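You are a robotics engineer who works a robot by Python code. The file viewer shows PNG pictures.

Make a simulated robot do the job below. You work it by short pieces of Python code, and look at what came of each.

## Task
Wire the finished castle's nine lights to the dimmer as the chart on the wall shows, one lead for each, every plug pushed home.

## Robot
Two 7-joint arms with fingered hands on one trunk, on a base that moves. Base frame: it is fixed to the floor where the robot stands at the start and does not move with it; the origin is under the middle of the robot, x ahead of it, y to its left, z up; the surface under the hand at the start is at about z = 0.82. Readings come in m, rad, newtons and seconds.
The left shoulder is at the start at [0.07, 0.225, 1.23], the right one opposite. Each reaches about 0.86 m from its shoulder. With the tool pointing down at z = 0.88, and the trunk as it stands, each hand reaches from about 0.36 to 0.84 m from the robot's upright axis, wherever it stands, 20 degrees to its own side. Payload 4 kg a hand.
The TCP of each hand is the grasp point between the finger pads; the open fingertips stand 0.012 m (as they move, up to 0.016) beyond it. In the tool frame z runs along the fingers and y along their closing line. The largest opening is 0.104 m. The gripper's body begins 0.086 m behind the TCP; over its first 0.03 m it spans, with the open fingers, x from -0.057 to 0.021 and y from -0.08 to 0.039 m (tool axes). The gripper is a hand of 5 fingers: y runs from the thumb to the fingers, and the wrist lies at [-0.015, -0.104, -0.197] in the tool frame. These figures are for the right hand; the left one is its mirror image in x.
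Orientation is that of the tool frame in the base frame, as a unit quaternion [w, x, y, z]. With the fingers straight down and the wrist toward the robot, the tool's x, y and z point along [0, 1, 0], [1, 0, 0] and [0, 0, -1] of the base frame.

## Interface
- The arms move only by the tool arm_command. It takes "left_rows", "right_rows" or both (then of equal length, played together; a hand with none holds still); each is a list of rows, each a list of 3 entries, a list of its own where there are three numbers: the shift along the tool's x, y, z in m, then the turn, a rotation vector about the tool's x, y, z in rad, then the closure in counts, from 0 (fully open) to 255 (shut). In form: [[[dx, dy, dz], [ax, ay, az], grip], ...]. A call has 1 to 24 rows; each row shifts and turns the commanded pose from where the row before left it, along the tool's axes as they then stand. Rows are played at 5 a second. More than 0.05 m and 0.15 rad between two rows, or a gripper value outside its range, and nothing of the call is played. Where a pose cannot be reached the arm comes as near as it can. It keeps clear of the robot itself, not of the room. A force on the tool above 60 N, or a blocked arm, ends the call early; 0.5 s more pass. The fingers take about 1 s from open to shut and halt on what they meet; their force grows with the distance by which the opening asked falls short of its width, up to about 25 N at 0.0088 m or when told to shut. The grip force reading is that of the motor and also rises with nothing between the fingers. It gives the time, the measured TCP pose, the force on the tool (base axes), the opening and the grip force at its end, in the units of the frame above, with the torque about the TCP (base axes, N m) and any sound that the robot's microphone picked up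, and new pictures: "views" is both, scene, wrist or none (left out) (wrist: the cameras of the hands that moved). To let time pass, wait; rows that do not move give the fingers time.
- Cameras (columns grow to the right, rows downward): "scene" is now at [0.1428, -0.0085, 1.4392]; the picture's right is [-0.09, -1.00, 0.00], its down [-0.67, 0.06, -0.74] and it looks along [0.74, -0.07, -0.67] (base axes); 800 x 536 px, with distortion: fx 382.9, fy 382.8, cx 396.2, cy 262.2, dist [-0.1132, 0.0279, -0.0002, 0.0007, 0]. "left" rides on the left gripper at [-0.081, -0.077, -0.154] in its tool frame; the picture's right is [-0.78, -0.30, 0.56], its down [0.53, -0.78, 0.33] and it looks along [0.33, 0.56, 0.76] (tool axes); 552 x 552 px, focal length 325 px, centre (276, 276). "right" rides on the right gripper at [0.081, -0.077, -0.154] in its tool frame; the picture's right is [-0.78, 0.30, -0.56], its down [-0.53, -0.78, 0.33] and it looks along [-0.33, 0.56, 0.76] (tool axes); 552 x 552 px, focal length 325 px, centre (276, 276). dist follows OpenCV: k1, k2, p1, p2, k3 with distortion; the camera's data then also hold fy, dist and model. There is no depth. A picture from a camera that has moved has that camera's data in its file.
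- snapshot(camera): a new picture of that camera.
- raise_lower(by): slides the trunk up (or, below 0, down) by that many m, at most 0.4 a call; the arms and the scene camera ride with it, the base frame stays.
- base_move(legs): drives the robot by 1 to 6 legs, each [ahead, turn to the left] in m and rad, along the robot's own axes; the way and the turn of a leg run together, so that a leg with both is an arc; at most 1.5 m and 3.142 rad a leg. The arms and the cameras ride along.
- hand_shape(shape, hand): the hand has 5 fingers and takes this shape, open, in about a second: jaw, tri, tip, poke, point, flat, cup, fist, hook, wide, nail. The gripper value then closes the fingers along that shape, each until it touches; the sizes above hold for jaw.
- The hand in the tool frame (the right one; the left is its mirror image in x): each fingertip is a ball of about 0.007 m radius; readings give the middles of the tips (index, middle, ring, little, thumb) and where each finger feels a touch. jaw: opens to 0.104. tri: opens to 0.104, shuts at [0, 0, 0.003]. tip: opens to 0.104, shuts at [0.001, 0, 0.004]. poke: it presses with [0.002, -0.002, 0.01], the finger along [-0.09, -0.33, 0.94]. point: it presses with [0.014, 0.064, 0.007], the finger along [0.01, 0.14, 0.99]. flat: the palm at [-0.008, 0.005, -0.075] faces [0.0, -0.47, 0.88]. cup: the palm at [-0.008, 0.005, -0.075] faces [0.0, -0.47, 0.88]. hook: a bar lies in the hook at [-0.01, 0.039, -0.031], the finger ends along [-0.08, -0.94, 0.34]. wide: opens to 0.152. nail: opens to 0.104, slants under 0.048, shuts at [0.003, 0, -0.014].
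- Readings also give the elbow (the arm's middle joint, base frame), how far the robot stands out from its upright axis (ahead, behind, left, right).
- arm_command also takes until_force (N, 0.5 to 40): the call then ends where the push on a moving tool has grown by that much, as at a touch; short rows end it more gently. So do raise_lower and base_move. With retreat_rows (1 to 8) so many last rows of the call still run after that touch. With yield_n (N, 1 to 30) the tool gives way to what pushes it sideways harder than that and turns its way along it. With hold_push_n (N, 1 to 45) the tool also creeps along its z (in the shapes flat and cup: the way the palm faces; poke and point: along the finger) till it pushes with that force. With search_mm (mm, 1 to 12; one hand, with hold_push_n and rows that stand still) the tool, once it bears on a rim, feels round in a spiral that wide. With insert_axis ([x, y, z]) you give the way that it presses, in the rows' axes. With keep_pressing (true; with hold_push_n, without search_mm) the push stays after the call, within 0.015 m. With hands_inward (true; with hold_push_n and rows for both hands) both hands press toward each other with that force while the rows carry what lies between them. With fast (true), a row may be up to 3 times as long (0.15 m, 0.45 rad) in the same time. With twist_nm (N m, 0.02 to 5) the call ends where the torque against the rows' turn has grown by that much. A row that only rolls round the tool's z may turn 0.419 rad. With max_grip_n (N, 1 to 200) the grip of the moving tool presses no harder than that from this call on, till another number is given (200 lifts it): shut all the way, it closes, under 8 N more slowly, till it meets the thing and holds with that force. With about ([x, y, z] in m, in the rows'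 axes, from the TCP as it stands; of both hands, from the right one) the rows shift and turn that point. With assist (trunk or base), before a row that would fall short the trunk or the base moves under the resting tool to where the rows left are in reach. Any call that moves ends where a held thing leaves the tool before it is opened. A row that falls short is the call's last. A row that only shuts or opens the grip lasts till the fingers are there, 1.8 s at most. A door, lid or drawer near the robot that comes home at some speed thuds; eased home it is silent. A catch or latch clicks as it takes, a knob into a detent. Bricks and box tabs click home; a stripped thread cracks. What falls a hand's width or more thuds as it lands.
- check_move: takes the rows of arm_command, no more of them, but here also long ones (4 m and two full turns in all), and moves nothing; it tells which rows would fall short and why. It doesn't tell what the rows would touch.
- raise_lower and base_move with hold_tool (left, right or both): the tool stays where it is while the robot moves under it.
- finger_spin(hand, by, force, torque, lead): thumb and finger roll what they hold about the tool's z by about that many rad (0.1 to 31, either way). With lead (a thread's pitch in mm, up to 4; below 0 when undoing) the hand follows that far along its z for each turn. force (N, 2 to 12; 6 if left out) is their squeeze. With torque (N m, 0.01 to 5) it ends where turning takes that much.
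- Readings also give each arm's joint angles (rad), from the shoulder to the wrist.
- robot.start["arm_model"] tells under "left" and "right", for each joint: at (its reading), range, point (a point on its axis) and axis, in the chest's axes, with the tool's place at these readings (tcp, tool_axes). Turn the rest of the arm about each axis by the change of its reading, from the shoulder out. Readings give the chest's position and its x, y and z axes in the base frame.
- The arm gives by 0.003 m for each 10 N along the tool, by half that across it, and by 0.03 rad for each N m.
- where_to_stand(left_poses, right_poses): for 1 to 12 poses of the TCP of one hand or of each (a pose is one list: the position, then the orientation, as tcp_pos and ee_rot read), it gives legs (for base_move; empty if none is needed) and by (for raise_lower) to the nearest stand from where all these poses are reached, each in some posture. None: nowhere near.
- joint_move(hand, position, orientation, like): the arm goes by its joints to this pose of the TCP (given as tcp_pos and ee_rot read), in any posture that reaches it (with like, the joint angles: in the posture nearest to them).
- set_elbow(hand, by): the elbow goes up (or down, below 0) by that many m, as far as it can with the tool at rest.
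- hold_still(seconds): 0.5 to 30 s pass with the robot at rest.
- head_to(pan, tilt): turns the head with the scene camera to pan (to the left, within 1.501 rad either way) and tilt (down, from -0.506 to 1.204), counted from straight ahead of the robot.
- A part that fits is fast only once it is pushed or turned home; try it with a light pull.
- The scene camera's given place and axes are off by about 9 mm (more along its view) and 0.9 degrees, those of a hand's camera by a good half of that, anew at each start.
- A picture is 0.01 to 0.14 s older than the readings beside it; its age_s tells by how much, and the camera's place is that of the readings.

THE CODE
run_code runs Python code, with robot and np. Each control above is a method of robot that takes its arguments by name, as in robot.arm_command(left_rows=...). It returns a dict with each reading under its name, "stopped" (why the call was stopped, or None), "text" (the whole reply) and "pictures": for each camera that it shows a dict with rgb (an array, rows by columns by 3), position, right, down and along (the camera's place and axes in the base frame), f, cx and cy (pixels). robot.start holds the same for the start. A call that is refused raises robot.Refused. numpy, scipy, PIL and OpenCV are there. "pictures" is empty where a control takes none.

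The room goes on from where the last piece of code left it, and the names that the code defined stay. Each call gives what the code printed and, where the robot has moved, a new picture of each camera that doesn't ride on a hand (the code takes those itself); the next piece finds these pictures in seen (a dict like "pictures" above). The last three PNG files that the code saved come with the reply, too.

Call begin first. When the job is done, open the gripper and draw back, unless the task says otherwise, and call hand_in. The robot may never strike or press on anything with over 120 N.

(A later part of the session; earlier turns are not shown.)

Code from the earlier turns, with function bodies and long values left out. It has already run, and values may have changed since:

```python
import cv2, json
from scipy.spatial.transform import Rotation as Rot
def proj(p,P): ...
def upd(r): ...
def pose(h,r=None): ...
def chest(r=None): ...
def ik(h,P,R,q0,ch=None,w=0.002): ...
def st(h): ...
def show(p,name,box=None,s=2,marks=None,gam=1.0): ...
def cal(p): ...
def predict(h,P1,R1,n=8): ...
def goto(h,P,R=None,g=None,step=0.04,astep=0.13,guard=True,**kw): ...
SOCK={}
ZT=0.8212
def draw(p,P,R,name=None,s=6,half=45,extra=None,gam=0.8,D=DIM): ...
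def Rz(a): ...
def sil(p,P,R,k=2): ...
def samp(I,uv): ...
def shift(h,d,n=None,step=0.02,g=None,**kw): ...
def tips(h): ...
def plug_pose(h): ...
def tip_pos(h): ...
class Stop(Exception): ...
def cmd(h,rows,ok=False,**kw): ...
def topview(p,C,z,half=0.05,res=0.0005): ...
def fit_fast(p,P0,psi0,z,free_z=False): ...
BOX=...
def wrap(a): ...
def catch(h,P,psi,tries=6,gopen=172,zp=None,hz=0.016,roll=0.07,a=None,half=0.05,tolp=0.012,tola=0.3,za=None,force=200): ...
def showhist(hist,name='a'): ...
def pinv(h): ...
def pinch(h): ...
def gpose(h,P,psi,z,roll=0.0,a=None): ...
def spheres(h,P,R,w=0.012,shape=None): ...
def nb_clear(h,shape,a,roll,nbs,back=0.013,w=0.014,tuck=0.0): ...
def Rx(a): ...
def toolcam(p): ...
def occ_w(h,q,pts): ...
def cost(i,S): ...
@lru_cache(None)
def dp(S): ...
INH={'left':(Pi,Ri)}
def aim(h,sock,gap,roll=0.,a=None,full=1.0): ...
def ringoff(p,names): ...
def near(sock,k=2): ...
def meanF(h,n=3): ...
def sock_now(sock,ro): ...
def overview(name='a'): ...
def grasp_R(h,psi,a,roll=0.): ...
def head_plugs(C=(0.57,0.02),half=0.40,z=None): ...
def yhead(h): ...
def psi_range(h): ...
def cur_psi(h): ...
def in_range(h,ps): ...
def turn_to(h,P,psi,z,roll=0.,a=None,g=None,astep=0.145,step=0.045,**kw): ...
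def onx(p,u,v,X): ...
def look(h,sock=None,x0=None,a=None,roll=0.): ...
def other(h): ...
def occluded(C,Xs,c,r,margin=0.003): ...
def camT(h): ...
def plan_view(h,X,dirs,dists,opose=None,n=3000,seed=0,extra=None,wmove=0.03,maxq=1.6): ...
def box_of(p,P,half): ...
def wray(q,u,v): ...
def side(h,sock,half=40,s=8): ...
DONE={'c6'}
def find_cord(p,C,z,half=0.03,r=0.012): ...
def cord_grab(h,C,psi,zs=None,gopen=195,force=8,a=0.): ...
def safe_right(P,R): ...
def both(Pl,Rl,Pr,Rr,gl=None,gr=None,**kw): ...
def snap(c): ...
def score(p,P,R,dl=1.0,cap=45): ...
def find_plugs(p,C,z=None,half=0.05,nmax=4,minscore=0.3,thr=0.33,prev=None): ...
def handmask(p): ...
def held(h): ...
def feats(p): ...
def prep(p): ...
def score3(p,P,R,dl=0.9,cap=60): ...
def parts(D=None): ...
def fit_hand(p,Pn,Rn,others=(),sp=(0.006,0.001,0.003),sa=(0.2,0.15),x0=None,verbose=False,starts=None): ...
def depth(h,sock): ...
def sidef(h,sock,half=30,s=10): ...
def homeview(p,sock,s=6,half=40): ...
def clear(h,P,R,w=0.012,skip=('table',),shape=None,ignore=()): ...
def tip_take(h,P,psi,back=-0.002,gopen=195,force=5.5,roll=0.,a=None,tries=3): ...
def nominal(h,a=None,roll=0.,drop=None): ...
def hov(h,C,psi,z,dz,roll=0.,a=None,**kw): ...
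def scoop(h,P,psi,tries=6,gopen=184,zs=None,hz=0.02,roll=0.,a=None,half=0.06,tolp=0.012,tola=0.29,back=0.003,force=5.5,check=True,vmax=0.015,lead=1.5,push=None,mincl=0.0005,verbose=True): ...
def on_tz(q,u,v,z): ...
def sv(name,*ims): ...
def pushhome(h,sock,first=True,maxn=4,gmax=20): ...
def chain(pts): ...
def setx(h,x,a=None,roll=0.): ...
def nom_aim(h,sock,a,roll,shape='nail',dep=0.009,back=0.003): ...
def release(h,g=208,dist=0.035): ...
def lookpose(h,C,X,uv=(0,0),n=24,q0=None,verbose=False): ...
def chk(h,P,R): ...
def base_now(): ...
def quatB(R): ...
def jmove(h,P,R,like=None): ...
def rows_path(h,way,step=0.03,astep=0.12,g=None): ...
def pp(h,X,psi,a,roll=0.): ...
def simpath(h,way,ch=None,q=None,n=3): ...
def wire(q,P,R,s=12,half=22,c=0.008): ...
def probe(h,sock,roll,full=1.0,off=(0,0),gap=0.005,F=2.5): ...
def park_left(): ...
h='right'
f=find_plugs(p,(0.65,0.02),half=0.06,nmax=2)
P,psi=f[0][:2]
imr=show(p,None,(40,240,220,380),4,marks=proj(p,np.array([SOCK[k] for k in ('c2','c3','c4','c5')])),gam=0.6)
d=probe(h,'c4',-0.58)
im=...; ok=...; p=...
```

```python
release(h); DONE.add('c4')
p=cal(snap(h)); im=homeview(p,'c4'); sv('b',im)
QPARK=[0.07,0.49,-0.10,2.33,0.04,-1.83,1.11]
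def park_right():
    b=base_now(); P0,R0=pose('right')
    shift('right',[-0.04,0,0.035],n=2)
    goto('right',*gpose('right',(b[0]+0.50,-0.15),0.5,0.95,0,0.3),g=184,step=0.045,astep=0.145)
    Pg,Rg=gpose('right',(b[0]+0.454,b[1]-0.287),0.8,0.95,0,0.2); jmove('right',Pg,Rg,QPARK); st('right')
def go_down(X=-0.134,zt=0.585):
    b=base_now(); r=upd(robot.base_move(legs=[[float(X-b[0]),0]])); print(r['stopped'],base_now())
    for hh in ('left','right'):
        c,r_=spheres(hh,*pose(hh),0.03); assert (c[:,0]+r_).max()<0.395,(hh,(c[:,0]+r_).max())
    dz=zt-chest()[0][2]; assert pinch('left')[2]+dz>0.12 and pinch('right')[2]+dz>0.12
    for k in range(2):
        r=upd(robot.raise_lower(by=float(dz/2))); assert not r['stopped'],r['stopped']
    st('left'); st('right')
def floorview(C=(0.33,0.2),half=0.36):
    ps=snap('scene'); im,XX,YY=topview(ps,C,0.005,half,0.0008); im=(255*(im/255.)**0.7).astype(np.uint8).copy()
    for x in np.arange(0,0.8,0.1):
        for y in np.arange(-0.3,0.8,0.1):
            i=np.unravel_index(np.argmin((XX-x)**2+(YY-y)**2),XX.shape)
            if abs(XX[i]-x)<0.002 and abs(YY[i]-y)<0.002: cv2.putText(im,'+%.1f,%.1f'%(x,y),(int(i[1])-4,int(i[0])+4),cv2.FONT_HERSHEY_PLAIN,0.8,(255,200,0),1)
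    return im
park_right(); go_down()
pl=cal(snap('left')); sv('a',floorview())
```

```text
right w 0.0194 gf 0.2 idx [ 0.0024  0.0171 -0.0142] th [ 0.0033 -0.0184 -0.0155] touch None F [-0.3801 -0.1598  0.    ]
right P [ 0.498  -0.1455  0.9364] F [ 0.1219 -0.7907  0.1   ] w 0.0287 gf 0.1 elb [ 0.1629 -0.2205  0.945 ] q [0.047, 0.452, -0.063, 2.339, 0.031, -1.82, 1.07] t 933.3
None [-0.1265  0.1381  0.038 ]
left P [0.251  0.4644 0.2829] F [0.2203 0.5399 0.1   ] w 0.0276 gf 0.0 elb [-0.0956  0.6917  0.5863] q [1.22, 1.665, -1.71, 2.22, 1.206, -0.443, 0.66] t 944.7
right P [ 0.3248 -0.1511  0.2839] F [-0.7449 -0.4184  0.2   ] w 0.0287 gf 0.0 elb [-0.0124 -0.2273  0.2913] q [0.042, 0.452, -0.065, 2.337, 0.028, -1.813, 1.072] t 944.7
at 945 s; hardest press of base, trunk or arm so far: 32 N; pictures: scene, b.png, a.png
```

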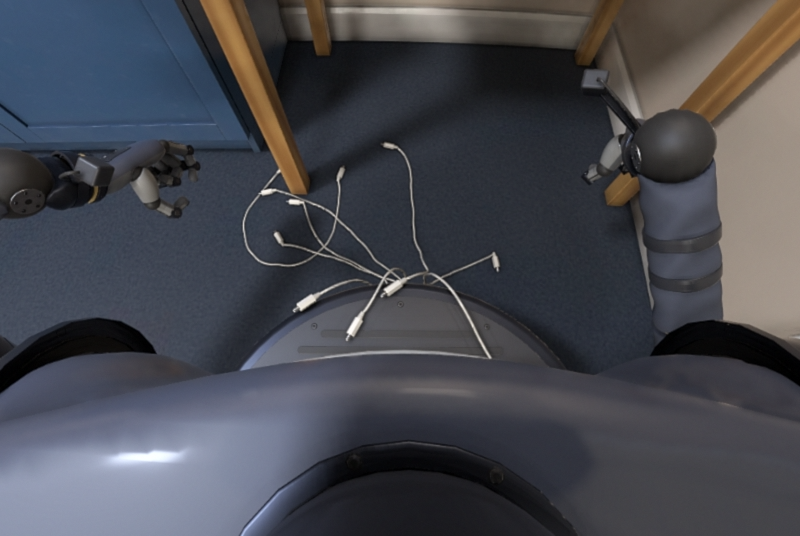

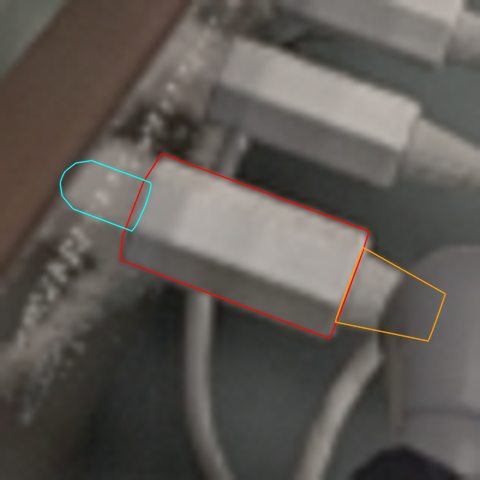

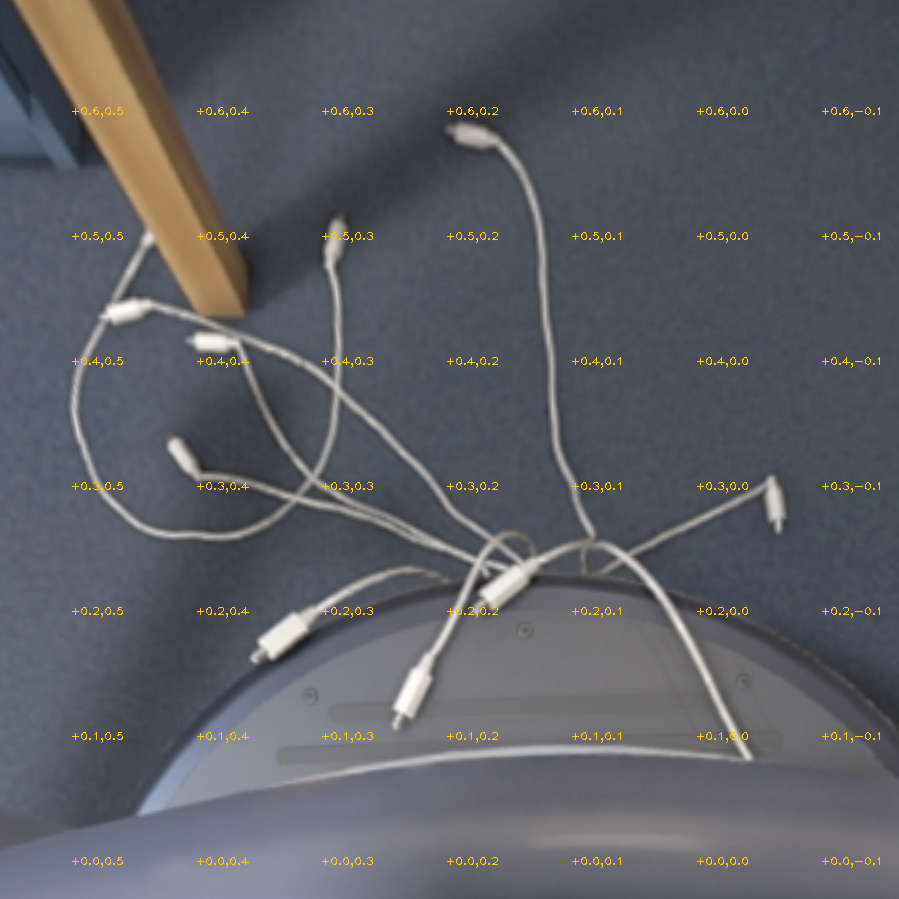

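```python
h='left'
f=find_plugs(pl,(0.32,0.43),z=0.0052,half=0.06,nmax=1); print([(x[0],np.degrees(x[1]),x[2]) for x in f])
P,psi=f[0][:2]; psi=in_range(h,psi); print(np.degrees(psi))
for dd in (0,-0.2,-0.4):
  for a in (0.4,0.3):
    Pg,Rg=gpose(h,P,psi+dd,0.0082,0,a); o=predict(h,Pg,Rg,4); print(dd,a,clear(h,Pg,Rg,0.03,skip=()), o[-1][0].round(2),round(max(x[3] for x in o),4), ik(h,Pg,Rg,np.array([0.6,0.3,-1.2,1.2,0.4,-1.6,2.5]))[0].round(2))
sv('a',draw(pl,P,Rz(psi)),show(pl,None,s=1))
```

```text
[(array([0.3088, 0.4204, 0.0052]), np.float64(35.64751061093399), np.float64(0.9263086741265089))]
35.64751061093402
0 0.4 (0.0243, 'legL', 69) [0.06 0.44 0.29] 0.0001 [ 0.38  0.27 -0.91  1.13 -0.02 -1.75  2.99]
0 0.3 (0.0089, 'legL', 69) [0.08 0.46 0.31] 0.0001 [ 0.47  0.32 -1.03  1.12  0.19 -1.76  2.99]
-0.2 0.4 (0.0408, 'legL', 69) [0.07 0.48 0.31] 0.0001 [ 0.44  0.39 -1.14  1.24  0.08 -1.69  2.99]
-0.2 0.3 (0.0231, 'legL', 69) [0.09 0.49 0.33] 0.0001 [ 0.49  0.4  -1.17  1.22  0.21 -1.7   2.94]
-0.4 0.4 (0.0581, 'legL', 68) [0.08 0.51 0.33] 0.0001 [ 0.45  0.47 -1.25  1.33  0.06 -1.61  2.93]
-0.4 0.3 (0.0413, 'legL', 69) [0.09 0.51 0.34] 0.0001 [ 0.48  0.47 -1.23  1.32  0.15 -1.63  2.84]
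at 945 s; hardest press of base, trunk or arm so far: 32 N; pictures: a.png
```

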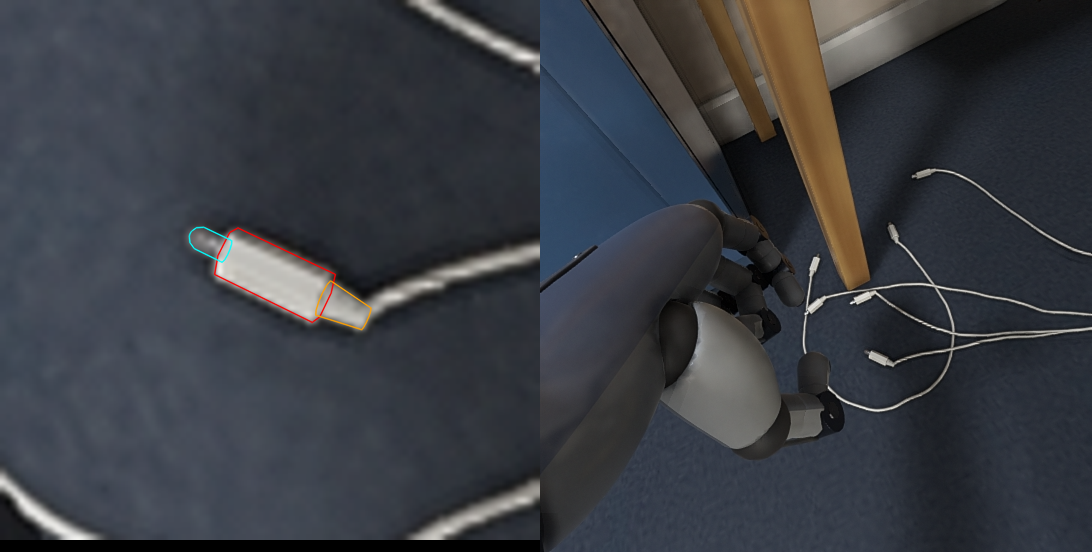

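```python
FURN=('legL','legR','apron','cab','oven','wallB')
def pathclear(h,P,R,n=6,keys=FURN):
    P0,R0=pose(h); rv=Rot.from_matrix(R@R0.T).as_rotvec(); sk=tuple(k for k in list(BOX)+list(DONE) if k not in keys)
    return min(clear(h,P0+(np.array(P)-P0)*s,Rot.from_rotvec(rv*s).as_matrix()@R0,0.03,skip=sk) for s in np.linspace(0,1,n+1)[1:])
if 'goto0' not in globals(): goto0=goto
def goto(h,P,R=None,g=None,step=0.04,astep=0.13,guard=True,**kw):
    c=pathclear(h,P,pose(h)[1] if R is None else R)
    if c[0]<0.012: raise Exception('furniture in the way %s'%(c,))
    return goto0(h,P,R,g,step,astep,guard,**kw)
hov(h,P,psi-0.35,0.0082,0.035,g=190); st(h)
ok,hist=scoop(h,P,psi,zs=0.0,back=0.003,gopen=190,doff=-0.35); print(ok); st(h)
if ok:
    shift(h,[0,0,0.025],n=5); tips(h)
    p,im,ro=look(h); sv('a',im,show(p,None,s=1))
```

```text
left P [0.3206 0.4047 0.0281] F [0.1824 0.1293 0.2   ] w 0.0267 gf 0.0 elb [0.0789 0.5016 0.3268] q [0.524, 0.473, -1.283, 1.429, 0.14, -1.749, 2.964] t 952.1
0 952.1 [0.3044 0.4231 0.0052] 43.0 0.77 d 0.0141 ang 0.13 speed 0.0 (0.0491, 'legL', 69)
1 953.1 [0.3038 0.4238 0.0052] 44.0 0.84 d 0.0019 ang 0.01 speed 0.0009 (0.048, 'legL', 69)
left w 0.0058 gf 5.5 idx [-0.0042  0.0084 -0.0128] th [-0.0026 -0.014  -0.016 ] touch [[-0.0041, 0.0045, -0.0104], None, None, None, [-0.0012, -0.0081, -0.0123]] F [-0.7375  0.1898  3.3   ]
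pinch [0.3043 0.4225 0.0094] 954.2 956.3
True
left P [ 0.3069  0.4243 -0.0048] F [-0.7375  0.1898  3.3   ] w 0.0058 gf 5.5 elb [0.0539 0.4817 0.3004] q [0.393, 0.396, -1.08, 1.283, 0.023, -1.709, 2.957] t 956.3
left w 0.005 gf 5.9 idx [-0.0042  0.0084 -0.0128] th [-0.0016 -0.0126 -0.0149] touch [[-0.0039, 0.0033, -0.0106], None, None, None, [-0.0024, -0.0066, -0.0128]] F [-0.4106  0.0379  0.2   ]
in hand [ 1.4 -0.2  0.7 -0.7  0.1  5.3] score 0.82 Pi [-0.0027 -0.002  -0.0107]
at 958 s; hardest press of base, trunk or arm so far: 32 N; pictures: scene, a.png
```

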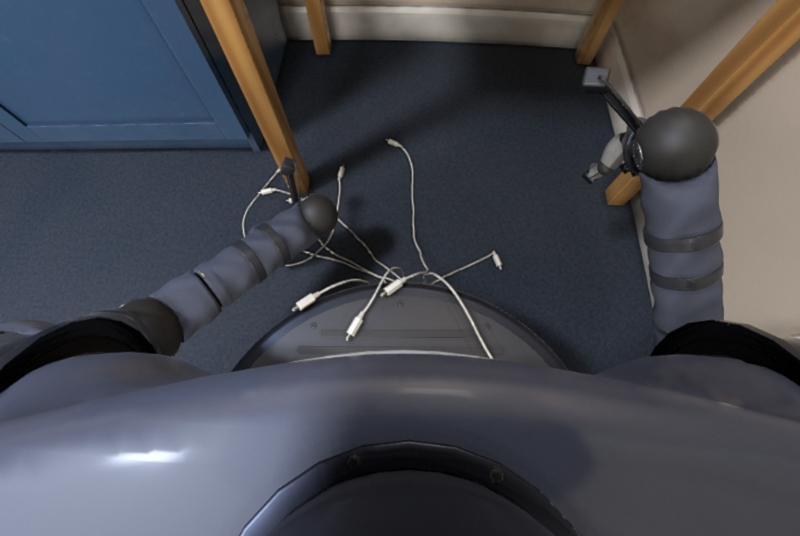

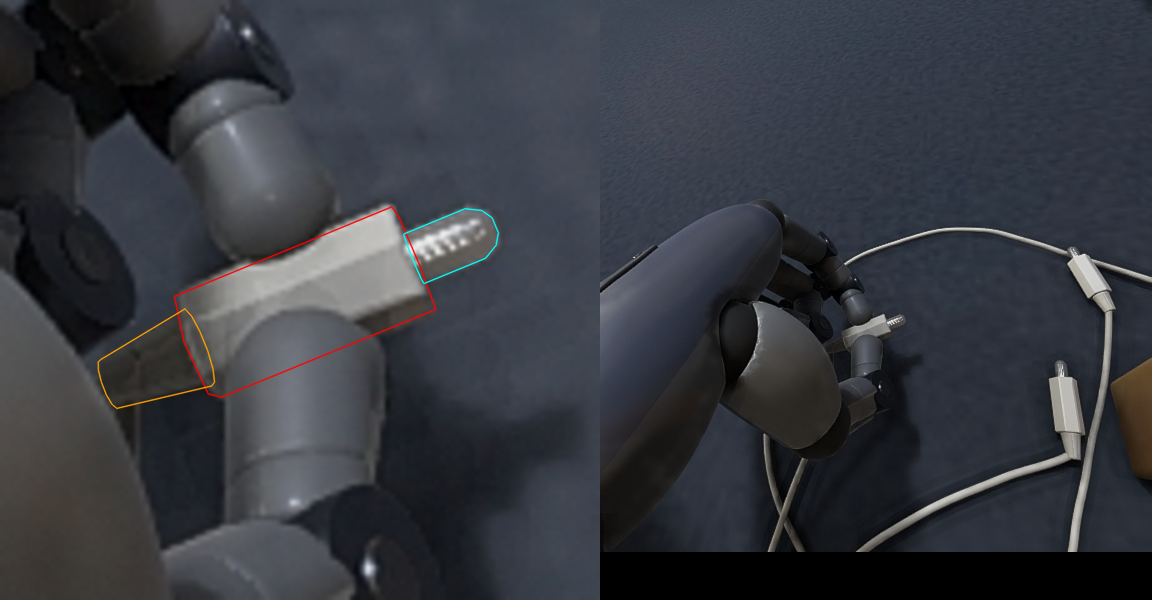

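```python
shift(h,[-0.04,0,0.06],step=0.015)
turn_to(h,(0.24,0.38),np.radians(-100),0.28,step=0.025,astep=0.12); tips(h)
shift(h,[0,-0.08,0],step=0.03)
ps0=snap('scene')
r=upd(robot.raise_lower(by=0.33)); print(r['stopped'],r.get('heard')); tips(h); st(h)
ps=snap('scene'); sv('a',show(ps0,None,(200,130,520,380),2,gam=0.7),show(ps,None,(230,150,530,380),2.2,gam=0.7))
```

```text
left w 0.0051 gf 5.4 idx [-0.0042  0.0084 -0.0128] th [-0.0016 -0.0126 -0.0149] touch [[-0.0002, 0.0028, -0.0093], None, None, None, [-0.0014, -0.007, -0.0136]] F [0.7907 0.1219 0.4   ]
None None
left w 0.0051 gf 5.2 idx [-0.0042  0.0084 -0.0128] th [-0.0016 -0.0126 -0.0149] touch [[-0.0011, 0.0032, -0.0102], None, None, None, [-0.0016, -0.0077, -0.013]] F [-0.2129  0.0684 -0.2   ]
left P [0.2422 0.2952 0.5918] F [-0.2129  0.0684 -0.2   ] w 0.0051 gf 5.2 elb [-0.0266  0.6604  0.7704] q [0.283, 1.134, -0.773, 2.403, 0.644, -0.904, 1.086] t 973.2
at 973 s; hardest press of base, trunk or arm so far: 32 N; pictures: scene, a.png
```

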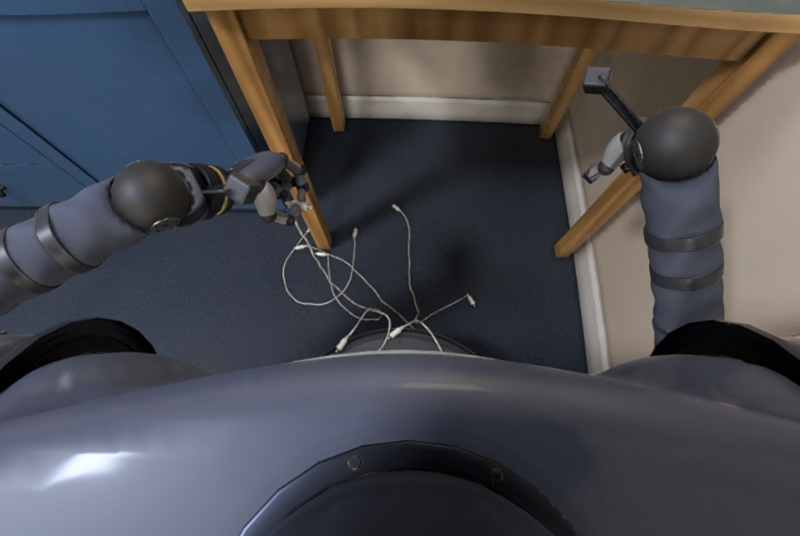

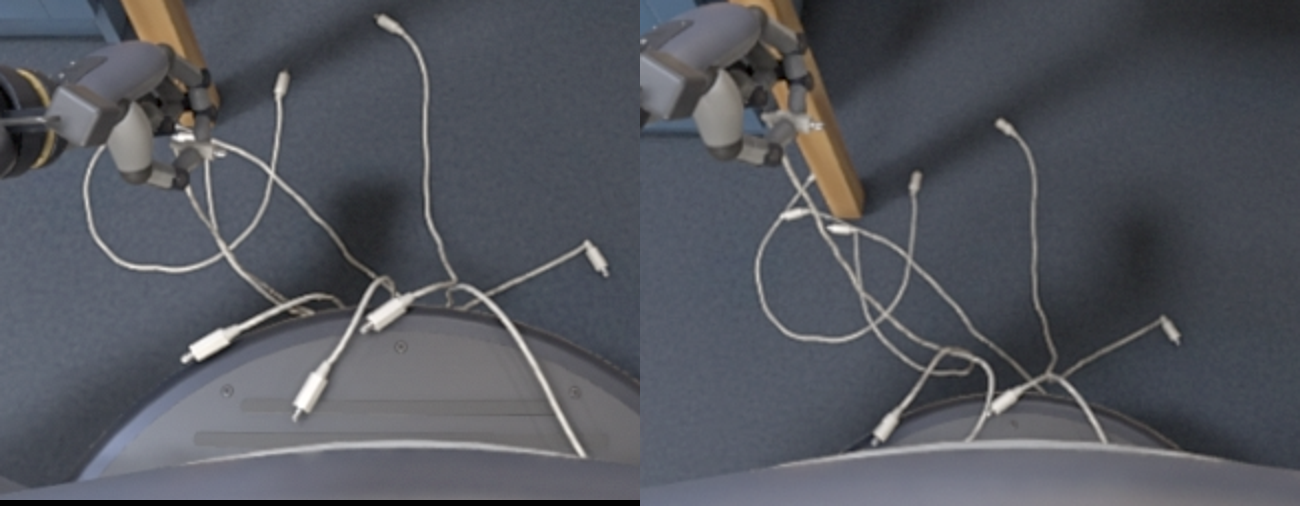

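```python
r=upd(robot.raise_lower(by=float(1.28-chest()[0][2]))); print(r['stopped'],r.get('heard')); tips(h); st(h)
ps=snap('scene'); pl=cal(snap(h)); sv('a',show(ps,None,(230,150,530,380),2.4,gam=0.7),show(pl,None,s=1,gam=0.7))
```

```text
None thud
left w 0.0051 gf 5.7 idx [-0.0042  0.0084 -0.0128] th [-0.0016 -0.0126 -0.0149] touch [[-0.001, 0.0029, -0.0101], None, None, None, [-0.0012, -0.0079, -0.0119]] F [ 0.654  -0.3039  0.2   ]
left P [0.2421 0.2961 0.9581] F [ 0.654  -0.3039  0.2   ] w 0.0051 gf 5.7 elb [-0.0251  0.66    1.1363] q [0.286, 1.136, -0.775, 2.403, 0.648, -0.904, 1.086] t 981.5
at 982 s; hardest press of base, trunk or arm so far: 32 N; pictures: scene, a.png
```

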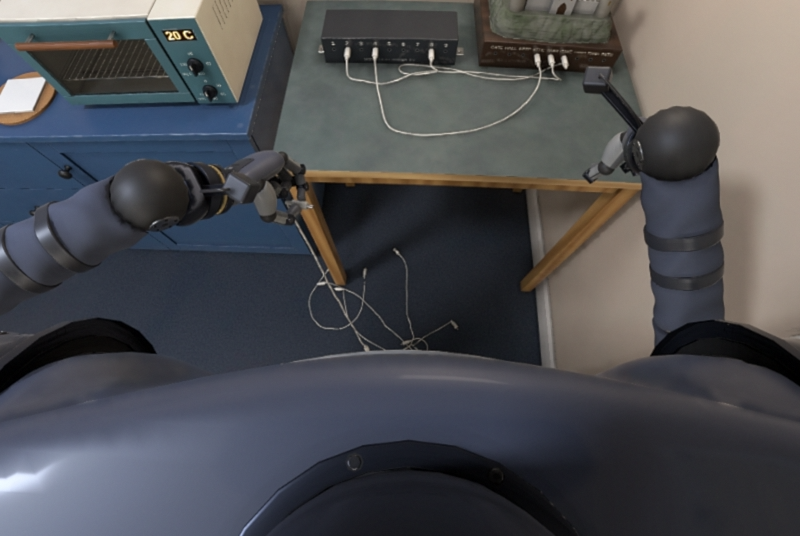

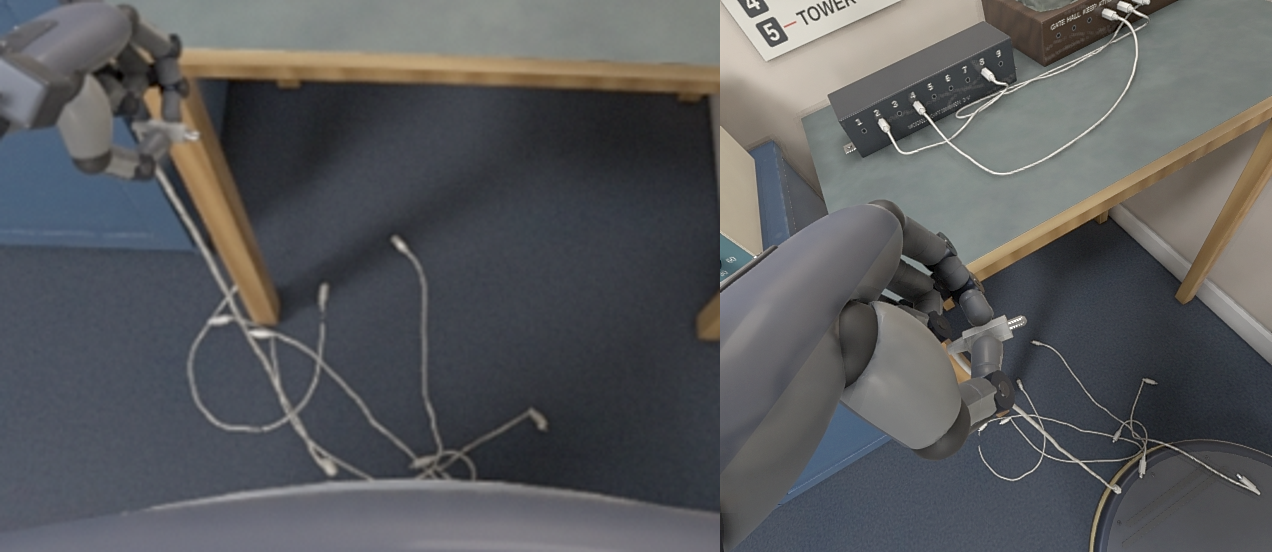

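```python
def carry_up(X=0.045):
    b=base_now(); cmd('left',rows_path('left',[pp('left',(b[0]+0.465,0.25,1.25),-80,0.9),pp('left',(b[0]+0.49,0.15,1.50),-70,1.4)],0.035,0.12)); tips('left')
    r=upd(robot.base_move(legs=[[float(X-b[0]),0]])); print(r['stopped'],r.get('heard'),base_now())
carry_up()
cmd(h,rows_path(h,[pp(h,(0.565,0.03,1.49),-70,1.4)],0.02,0.1)); upd(robot.hold_still(seconds=1.0))
ps0=snap('scene')
w2=[pp(h,(0.565,0.03,1.45),-70,1.4),pp(h,(0.50,0.06,1.38),-70,1.25),pp(h,(0.52,0.18,1.22),-60,1.0),pp(h,(0.54,0.33,1.04),-35,0.7),pp(h,(0.58,0.33,0.92),-10,0.45,0.3)]
cmd(h,rows_path(h,w2,0.022,0.1)); tips(h); st(h)
r=upd(robot.raise_lower(by=float(1.235-chest()[0][2]),hold_tool='left')); print(r['stopped']); st(h)
p,im,ro=look(h,'d1',x0=INH[h+'x']); sv('a',im,show(p,None,s=1))
for roll in (0.3,0.4,0.5,0.6): print(roll,clear(h,*aim(h,'d1',-0.009,roll=roll),0.006),clear(h,*aim(h,'d1',-0.009,roll=roll),0.006,ignore=(),skip=('table','dimmer')))
```

```text
left w 0.0051 gf 5.3 idx [-0.0041  0.0083 -0.0136] th [-0.0016 -0.0126 -0.0149] touch [[-0.0018, 0.0033, -0.0097], None, None, None, [-0.0022, -0.0081, -0.0123]] F [-0.4258  0.1367 -1.1   ]
None None [0.0458 0.1407 0.04  ]
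left w 0.0051 gf 5.7 idx [-0.0041  0.0083 -0.0136] th [-0.0016 -0.0126 -0.0149] touch [[-0.0008, 0.0035, -0.009], None, None, None, [-0.0019, -0.0083, -0.0123]] F [ 0.0152 -0.0988 -0.5   ]
left P [0.58   0.3243 0.9046] F [ 0.0152 -0.0988 -0.5   ] w 0.0051 gf 5.7 elb [0.3064 0.5585 1.0971] q [0.85, 0.628, -1.234, 1.843, 0.471, -1.663, 2.646] t 1001.8
None
left P [0.5817 0.3242 0.9048] F [ 0.2965  0.0457 -0.8   ] w 0.0051 gf 5.5 elb [0.3191 0.5613 1.069 ] q [0.911, 0.641, -1.192, 1.913, 0.539, -1.756, 2.63] t 1003.3
in hand [ 1.7 -0.4 -0.2 -1.2 -0.1  8. ] score 0.66 Pi [-0.0026 -0.0023 -0.0098]
rings {'d1': (array([1.25, 1.  ]), 37.5), 'd3': (array([1.5, 1. ]), 46.4)}
0.3 (0.0009, 'd2', 2) (0.0009, 'd2', 2)
0.4 (0.0038, 'd2', 2) (0.0038, 'd2', 2)
0.5 (0.0043, 'dimmer', 3) (0.0066, 'd2', 2)
0.6 (0.0044, 'dimmer', 3) (0.0094, 'd2', 2)
at 1003 s; hardest press of base, trunk or arm so far: 32 N; pictures: scene, a.png
```

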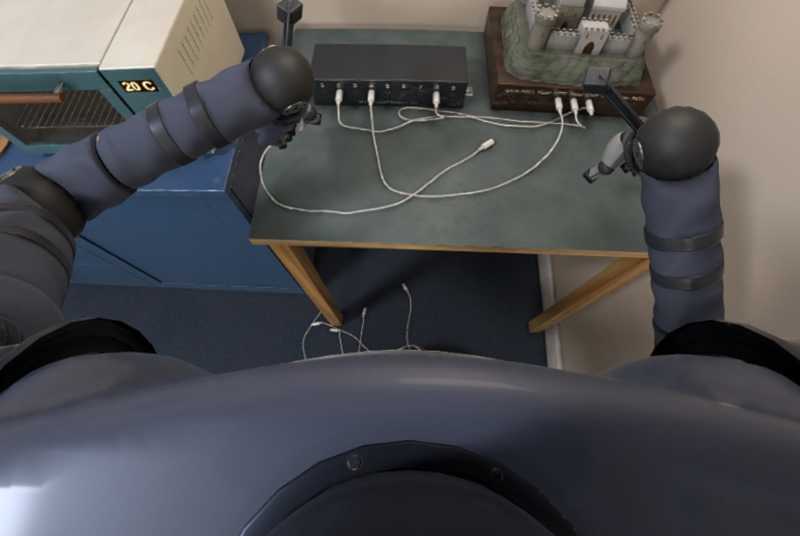

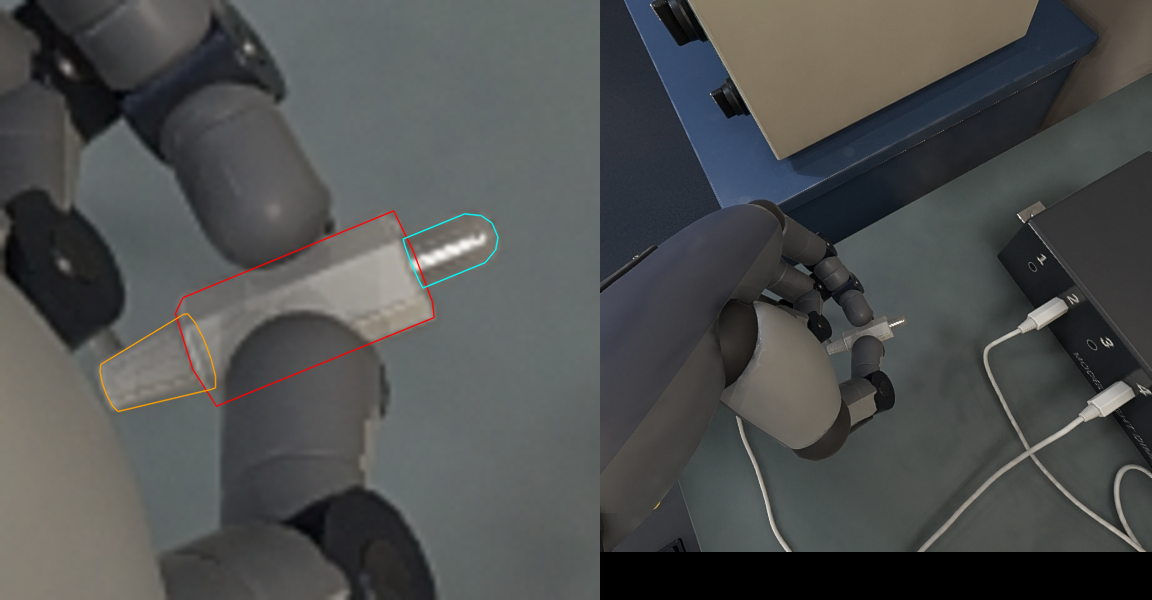

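```python
x1=INH[h+'x'].copy(); ro1=ro
goto(h,*aim(h,'d1',0.025,roll=0.5),step=0.02,guard=False); st(h)
p,im,ro=look(h,'d1',x0=INH[h+'x']); x2=INH[h+'x']; xm=(x1+x2)/2; xm[5]=x2[5]; setx(h,xm); sv('b',im,wire(toolcam(p),*INH[h]))
d=probe(h,'d1',0.5,off=(0.9,0.5))
```

```text
left P [0.6549 0.3121 0.8507] F [ 0.2129 -0.0684 -0.7   ] w 0.0051 gf 5.3 elb [0.3416 0.5119 1.0577] q [0.908, 0.468, -1.084, 1.44, 0.675, -1.552, 2.529] t 1008.2
in hand [ 1.7 -0.3 -0.4 -1.3 -0.3 10.6] score 0.71 Pi [-0.0025 -0.0022 -0.0096]
aimed [-5.3  0.6 -0.2]
probe True [ 3.2  2.8 -0.7] [ 0.1 -0.8  0.3] 0.0051
at 1013 s; hardest press of base, trunk or arm so far: 32 N; pictures: scene, b.png, a.png
```

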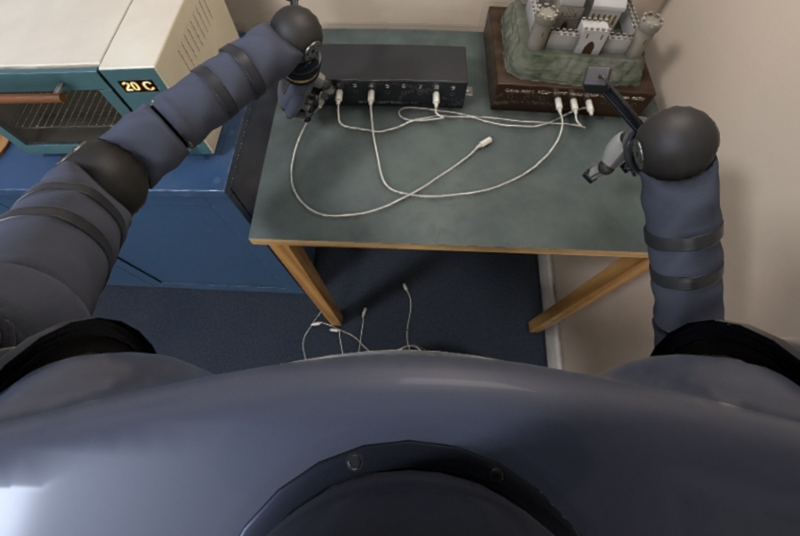

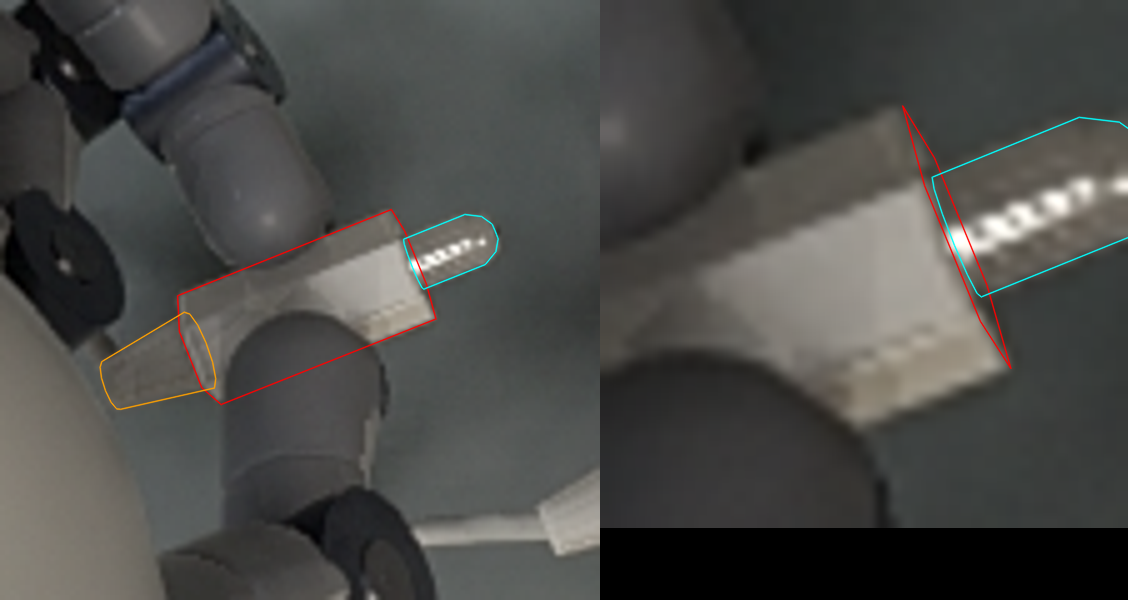

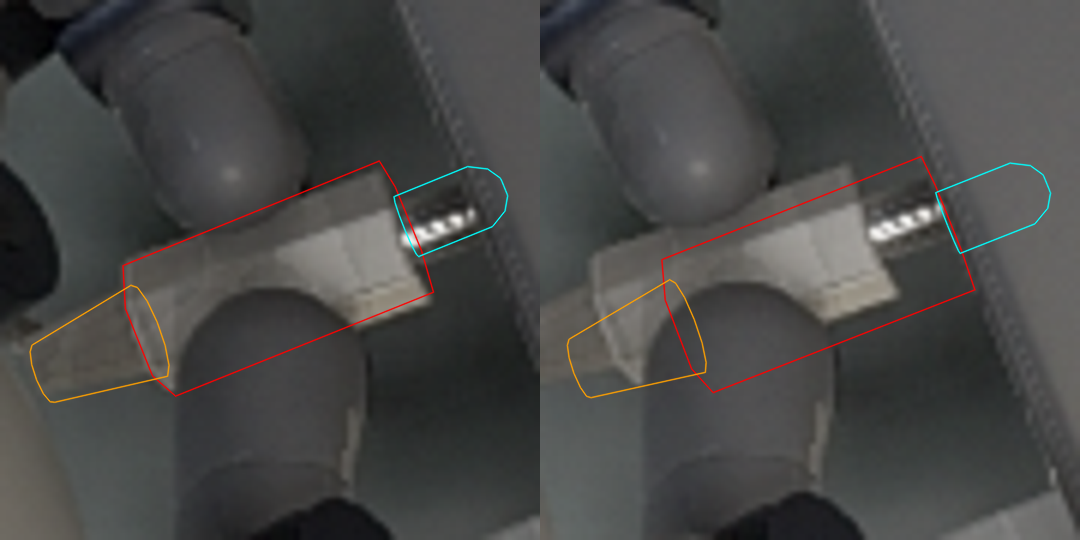

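```python
ok=pushhome(h,'d1',maxn=4); print(ok)
p=cal(snap(h)); q=toolcam(p); im0=homeview(p,'d1',half=40)
if ok:
    release(h); DONE.add('d1'); im=homeview(cal(snap(h)),'d1'); park_left()
    h='right'; f,ps=head_plugs(); print([(x[0].round(3),np.degrees(x[1]).round(),x[2]) for x in f])
    hov(h,(0.59,-0.02,0),np.radians(-10),ZT+0.008,0.06,g=184); st(h)
    p=cal(snap(h)); f=find_plugs(p,(0.60,-0.01),half=0.07,nmax=2); print([(x[0],np.degrees(x[1]),x[2]) for x in f])
    sv('a',im,show(p,None,s=1.2))
else: sv('a',im0)
```

```text
0 False None [-3.4 -0.5  1.8] [8.3 0.8 0.2] 0.0032
1 False None [-6.7  0.1  2.1] [11.2  1.3 -0.7] 0.0035
2 False snap [-11.6   0.3   2.8] [11.5  2.  -1.1] 0.0034
True
left w 0.0205 gf 0.2 idx [-0.0036  0.0168 -0.0145] th [-0.0028 -0.0182 -0.0148] touch None F [-0.859  -0.3348 -0.9   ]
[(array([0.672, 0.108, 0.826]), np.float64(101.0), np.float64(308.25)), (array([ 0.634, -0.261,  0.826]), np.float64(151.0), np.float64(569.25)), (array([ 0.625, -0.001,  0.826]), np.float64(-50.0), np.float64(326.25))]
right P [ 0.601  -0.007   0.8748] F [ 0.3953  0.061  -0.9   ] w 0.0287 gf 0.1 elb [ 0.2741 -0.0322  0.9476] q [0.433, -0.112, -0.424, 1.541, -0.731, -2.004, 2.035] t 1031.8
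[(array([0.6216, 0.0058, 0.8264]), np.float64(-51.73179419738371), np.float64(0.7364455250809865))]
at 1032 s; hardest press of base, trunk or arm so far: 32 N; pictures: scene, a.png
```

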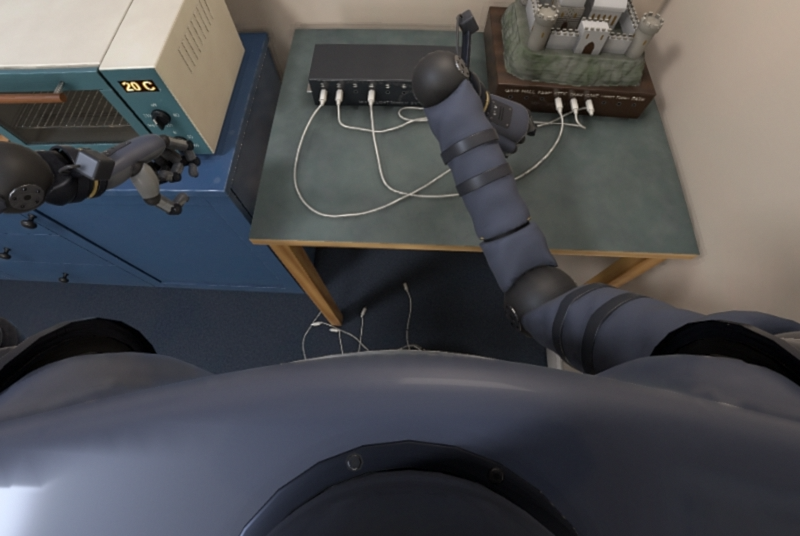

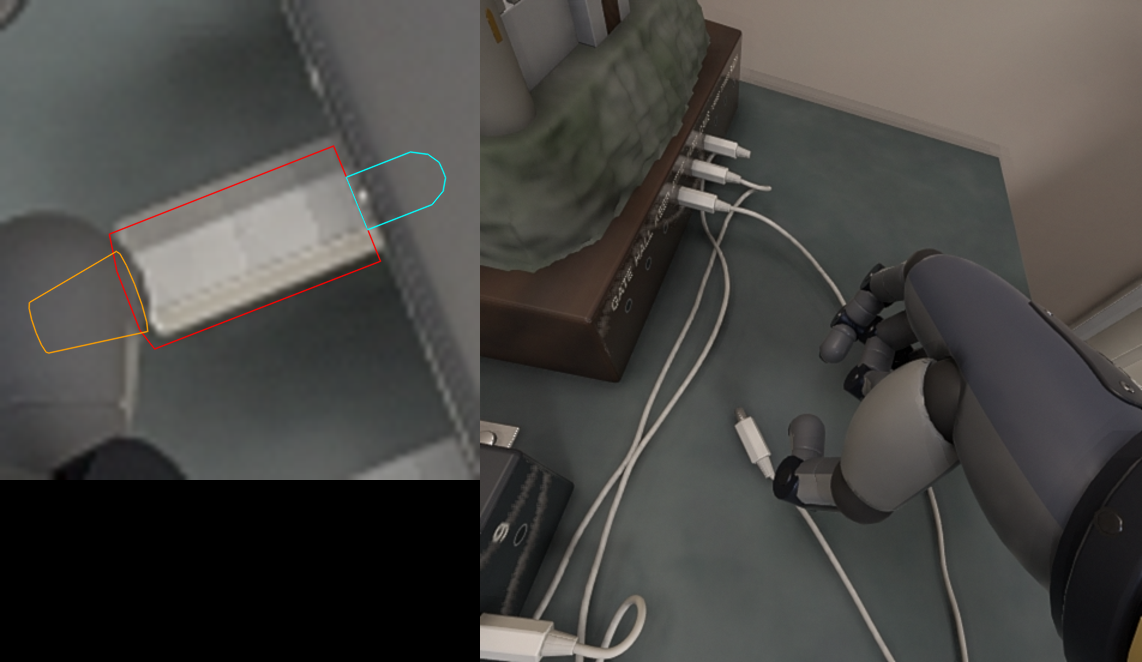

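```python
P,psi=f[0][:2]
ok,hist=scoop(h,P,psi,back=0.0035,doff=0.42,gopen=184); print(ok); st(h)
if ok:
    shift(h,[-0.005,0,0.012],n=4); shift(h,[-0.01,-0.02,0.02],n=3); tips(h)
    p,im,ro=look(h); x1=INH[h+'x'].copy()
    for roll in (-0.5,-0.6): print(roll,clear(h,*aim(h,'c3',-0.009,roll=roll),0.006),clear(h,*aim(h,'c3',-0.009,roll=roll),0.006,skip=('table','base','c4')))
    goto(h,*aim(h,'c3',0.06,roll=-0.58),step=0.02); tips(h); st(h)
    p,im2,ro=look(h,'c3',x0=INH['rightx'])
    imr=show(p,None,(40,240,220,380),3,marks=proj(p,np.array([SOCK[k] for k in ('c1','c2','c3','c4')])),gam=0.6); sv('a',im,im2,imr)
```

```text
0 1031.8 [0.6215 0.0058 0.8264] -52.0 0.74 d 0.0346 ang 0.32 speed 0.0 (0.0219, 'apron', 0)
1 1036.8 [0.6205 0.0055 0.8264] 307.0 0.78 d 0.0019 ang 0.01 speed 0.0002 (0.0219, 'apron', 0)
right w 0.0057 gf 5.6 idx [ 0.004   0.0073 -0.0145] th [ 0.0027 -0.0118 -0.0158] touch [[0.0032, 0.0048, -0.01], None, None, None, [0.0014, -0.0086, -0.0117]] F [0.4637 0.2739 4.1   ]
pinch [0.6196 0.0079 0.8274] 1038.0 1040.1
True
right P [0.6222 0.006  0.8132] F [0.4637 0.2739 4.1   ] w 0.0057 gf 5.6 elb [ 0.3148 -0.0013  0.9825] q [0.6, -0.19, -0.403, 1.038, -0.625, -1.97, 2.51] t 1040.1
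right w 0.0048 gf 5.5 idx [ 0.0038  0.007  -0.0135] th [ 0.003  -0.0132 -0.0153] touch [[0.0044, 0.0023, -0.0108], None, None, None, [0.0042, -0.008, -0.0119]] F [0.2886 0.7528 0.    ]
in hand [ 3.2 -0.8  2.7  0.6 -0.9 -0.4] score 0.75 Pi [ 0.0052 -0.002  -0.0118]
-0.5 (0.0033, 'c4', 14) (0.0253, 'rock', 15)
-0.6 (0.0059, 'c4', 14) (0.0252, 'rock', 15)
right w 0.0048 gf 5.5 idx [ 0.0038  0.007  -0.0135] th [ 0.003  -0.0132 -0.0153] touch [[0.0054, 0.0021, -0.0109], None, None, None, [0.0039, -0.0084, -0.0123]] F [-0.7907 -0.1219  0.1   ]
right P [ 0.6209 -0.1149  0.8532] F [-0.7907 -0.1219  0.1   ] w 0.0048 gf 5.5 elb [ 0.2744 -0.1251  0.9468] q [0.436, 0.201, -0.719, 1.398, -0.855, -1.869, 1.958] t 1045.9
in hand [ 3.4 -0.8  2.7  0.6 -1.   0.8] score 0.61 Pi [ 0.0053 -0.002  -0.0118]
at 1046 s; hardest press of base, trunk or arm so far: 32 N; pictures: scene, a.png
```

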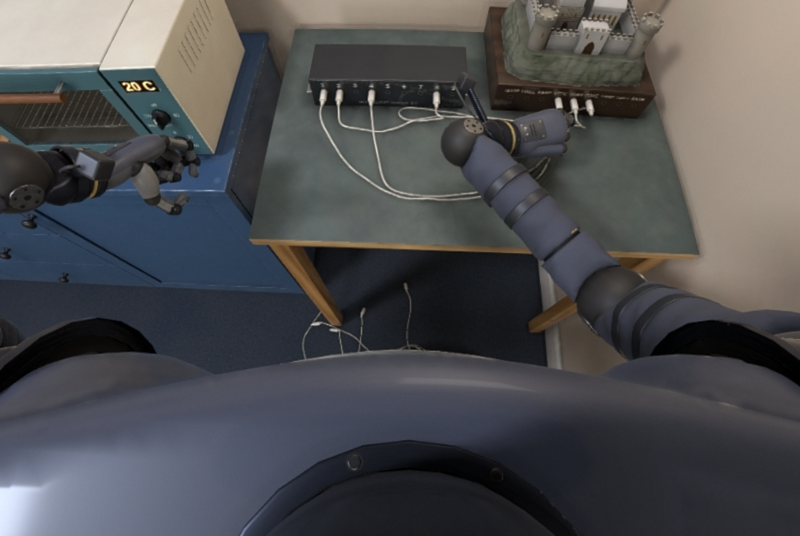

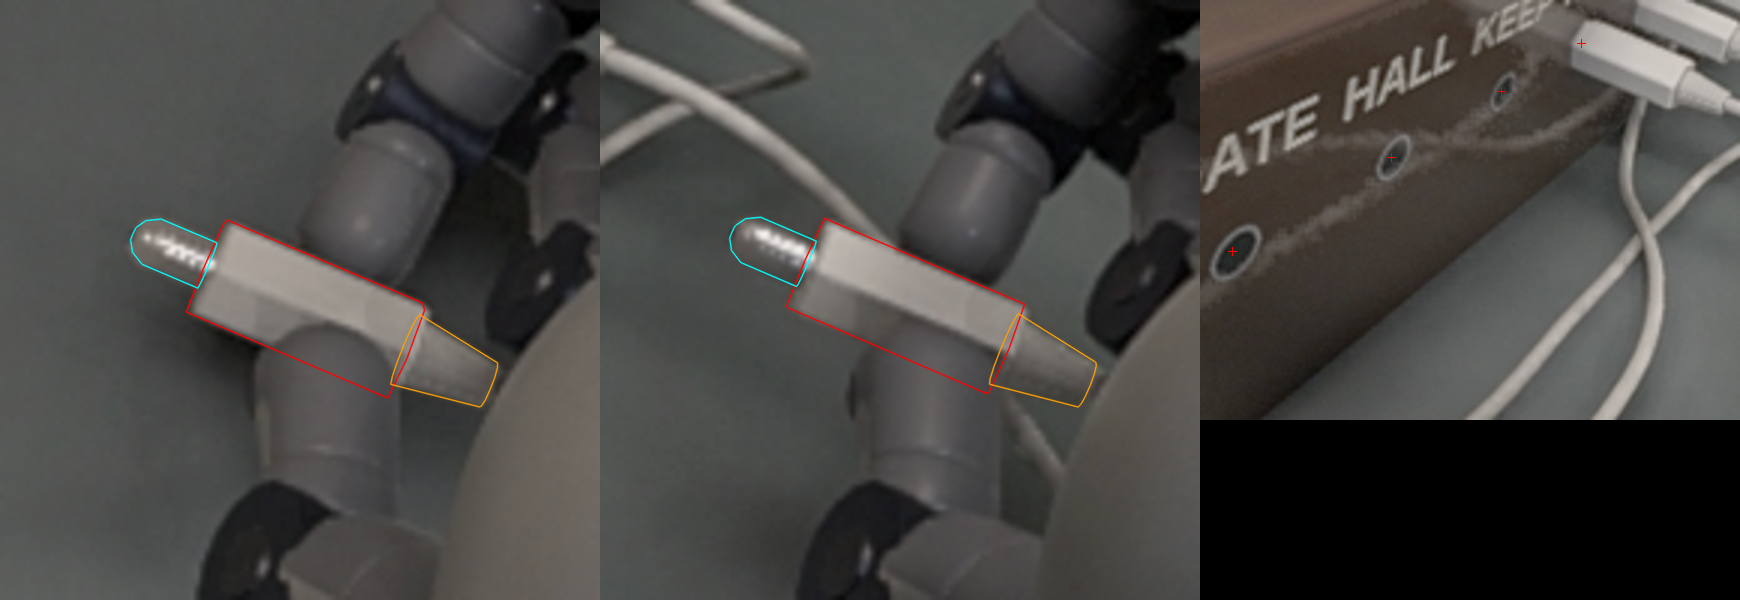

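```python
def alongray(h,dz):
    Pi,Ri=INH[h]; v=Pi-camT(h)['position']; INH[h]=(Pi+v/v[2]*dz,Ri)
alongray(h,0.0008)
d=probe(h,'c3',-0.58)
if d[0]>1.2:
    ok=pushhome(h,'c3',maxn=5); print(ok)
    p=cal(snap(h)); q=toolcam(p); im=draw(q,*INH[h],s=6,half=45); sv('b',im,homeview(p,'c3',half=45))
```

```text
aimed [-2.1  0.6 -2.7]
probe True [ 2.  -0.3 -2.3] [-0.6 -0.9  0.9] 0.0046
0 False None [-7.5 -3.3  0. ] [ 6.3 -1.2 -1.6] 0.0041
1 False snap [-7.4 -2.5  1.1] [ 9.7 -0.2 -1.2] 0.004
True
at 1058 s; hardest press of base, trunk or arm so far: 32 N; pictures: scene, a.png, b.png
```

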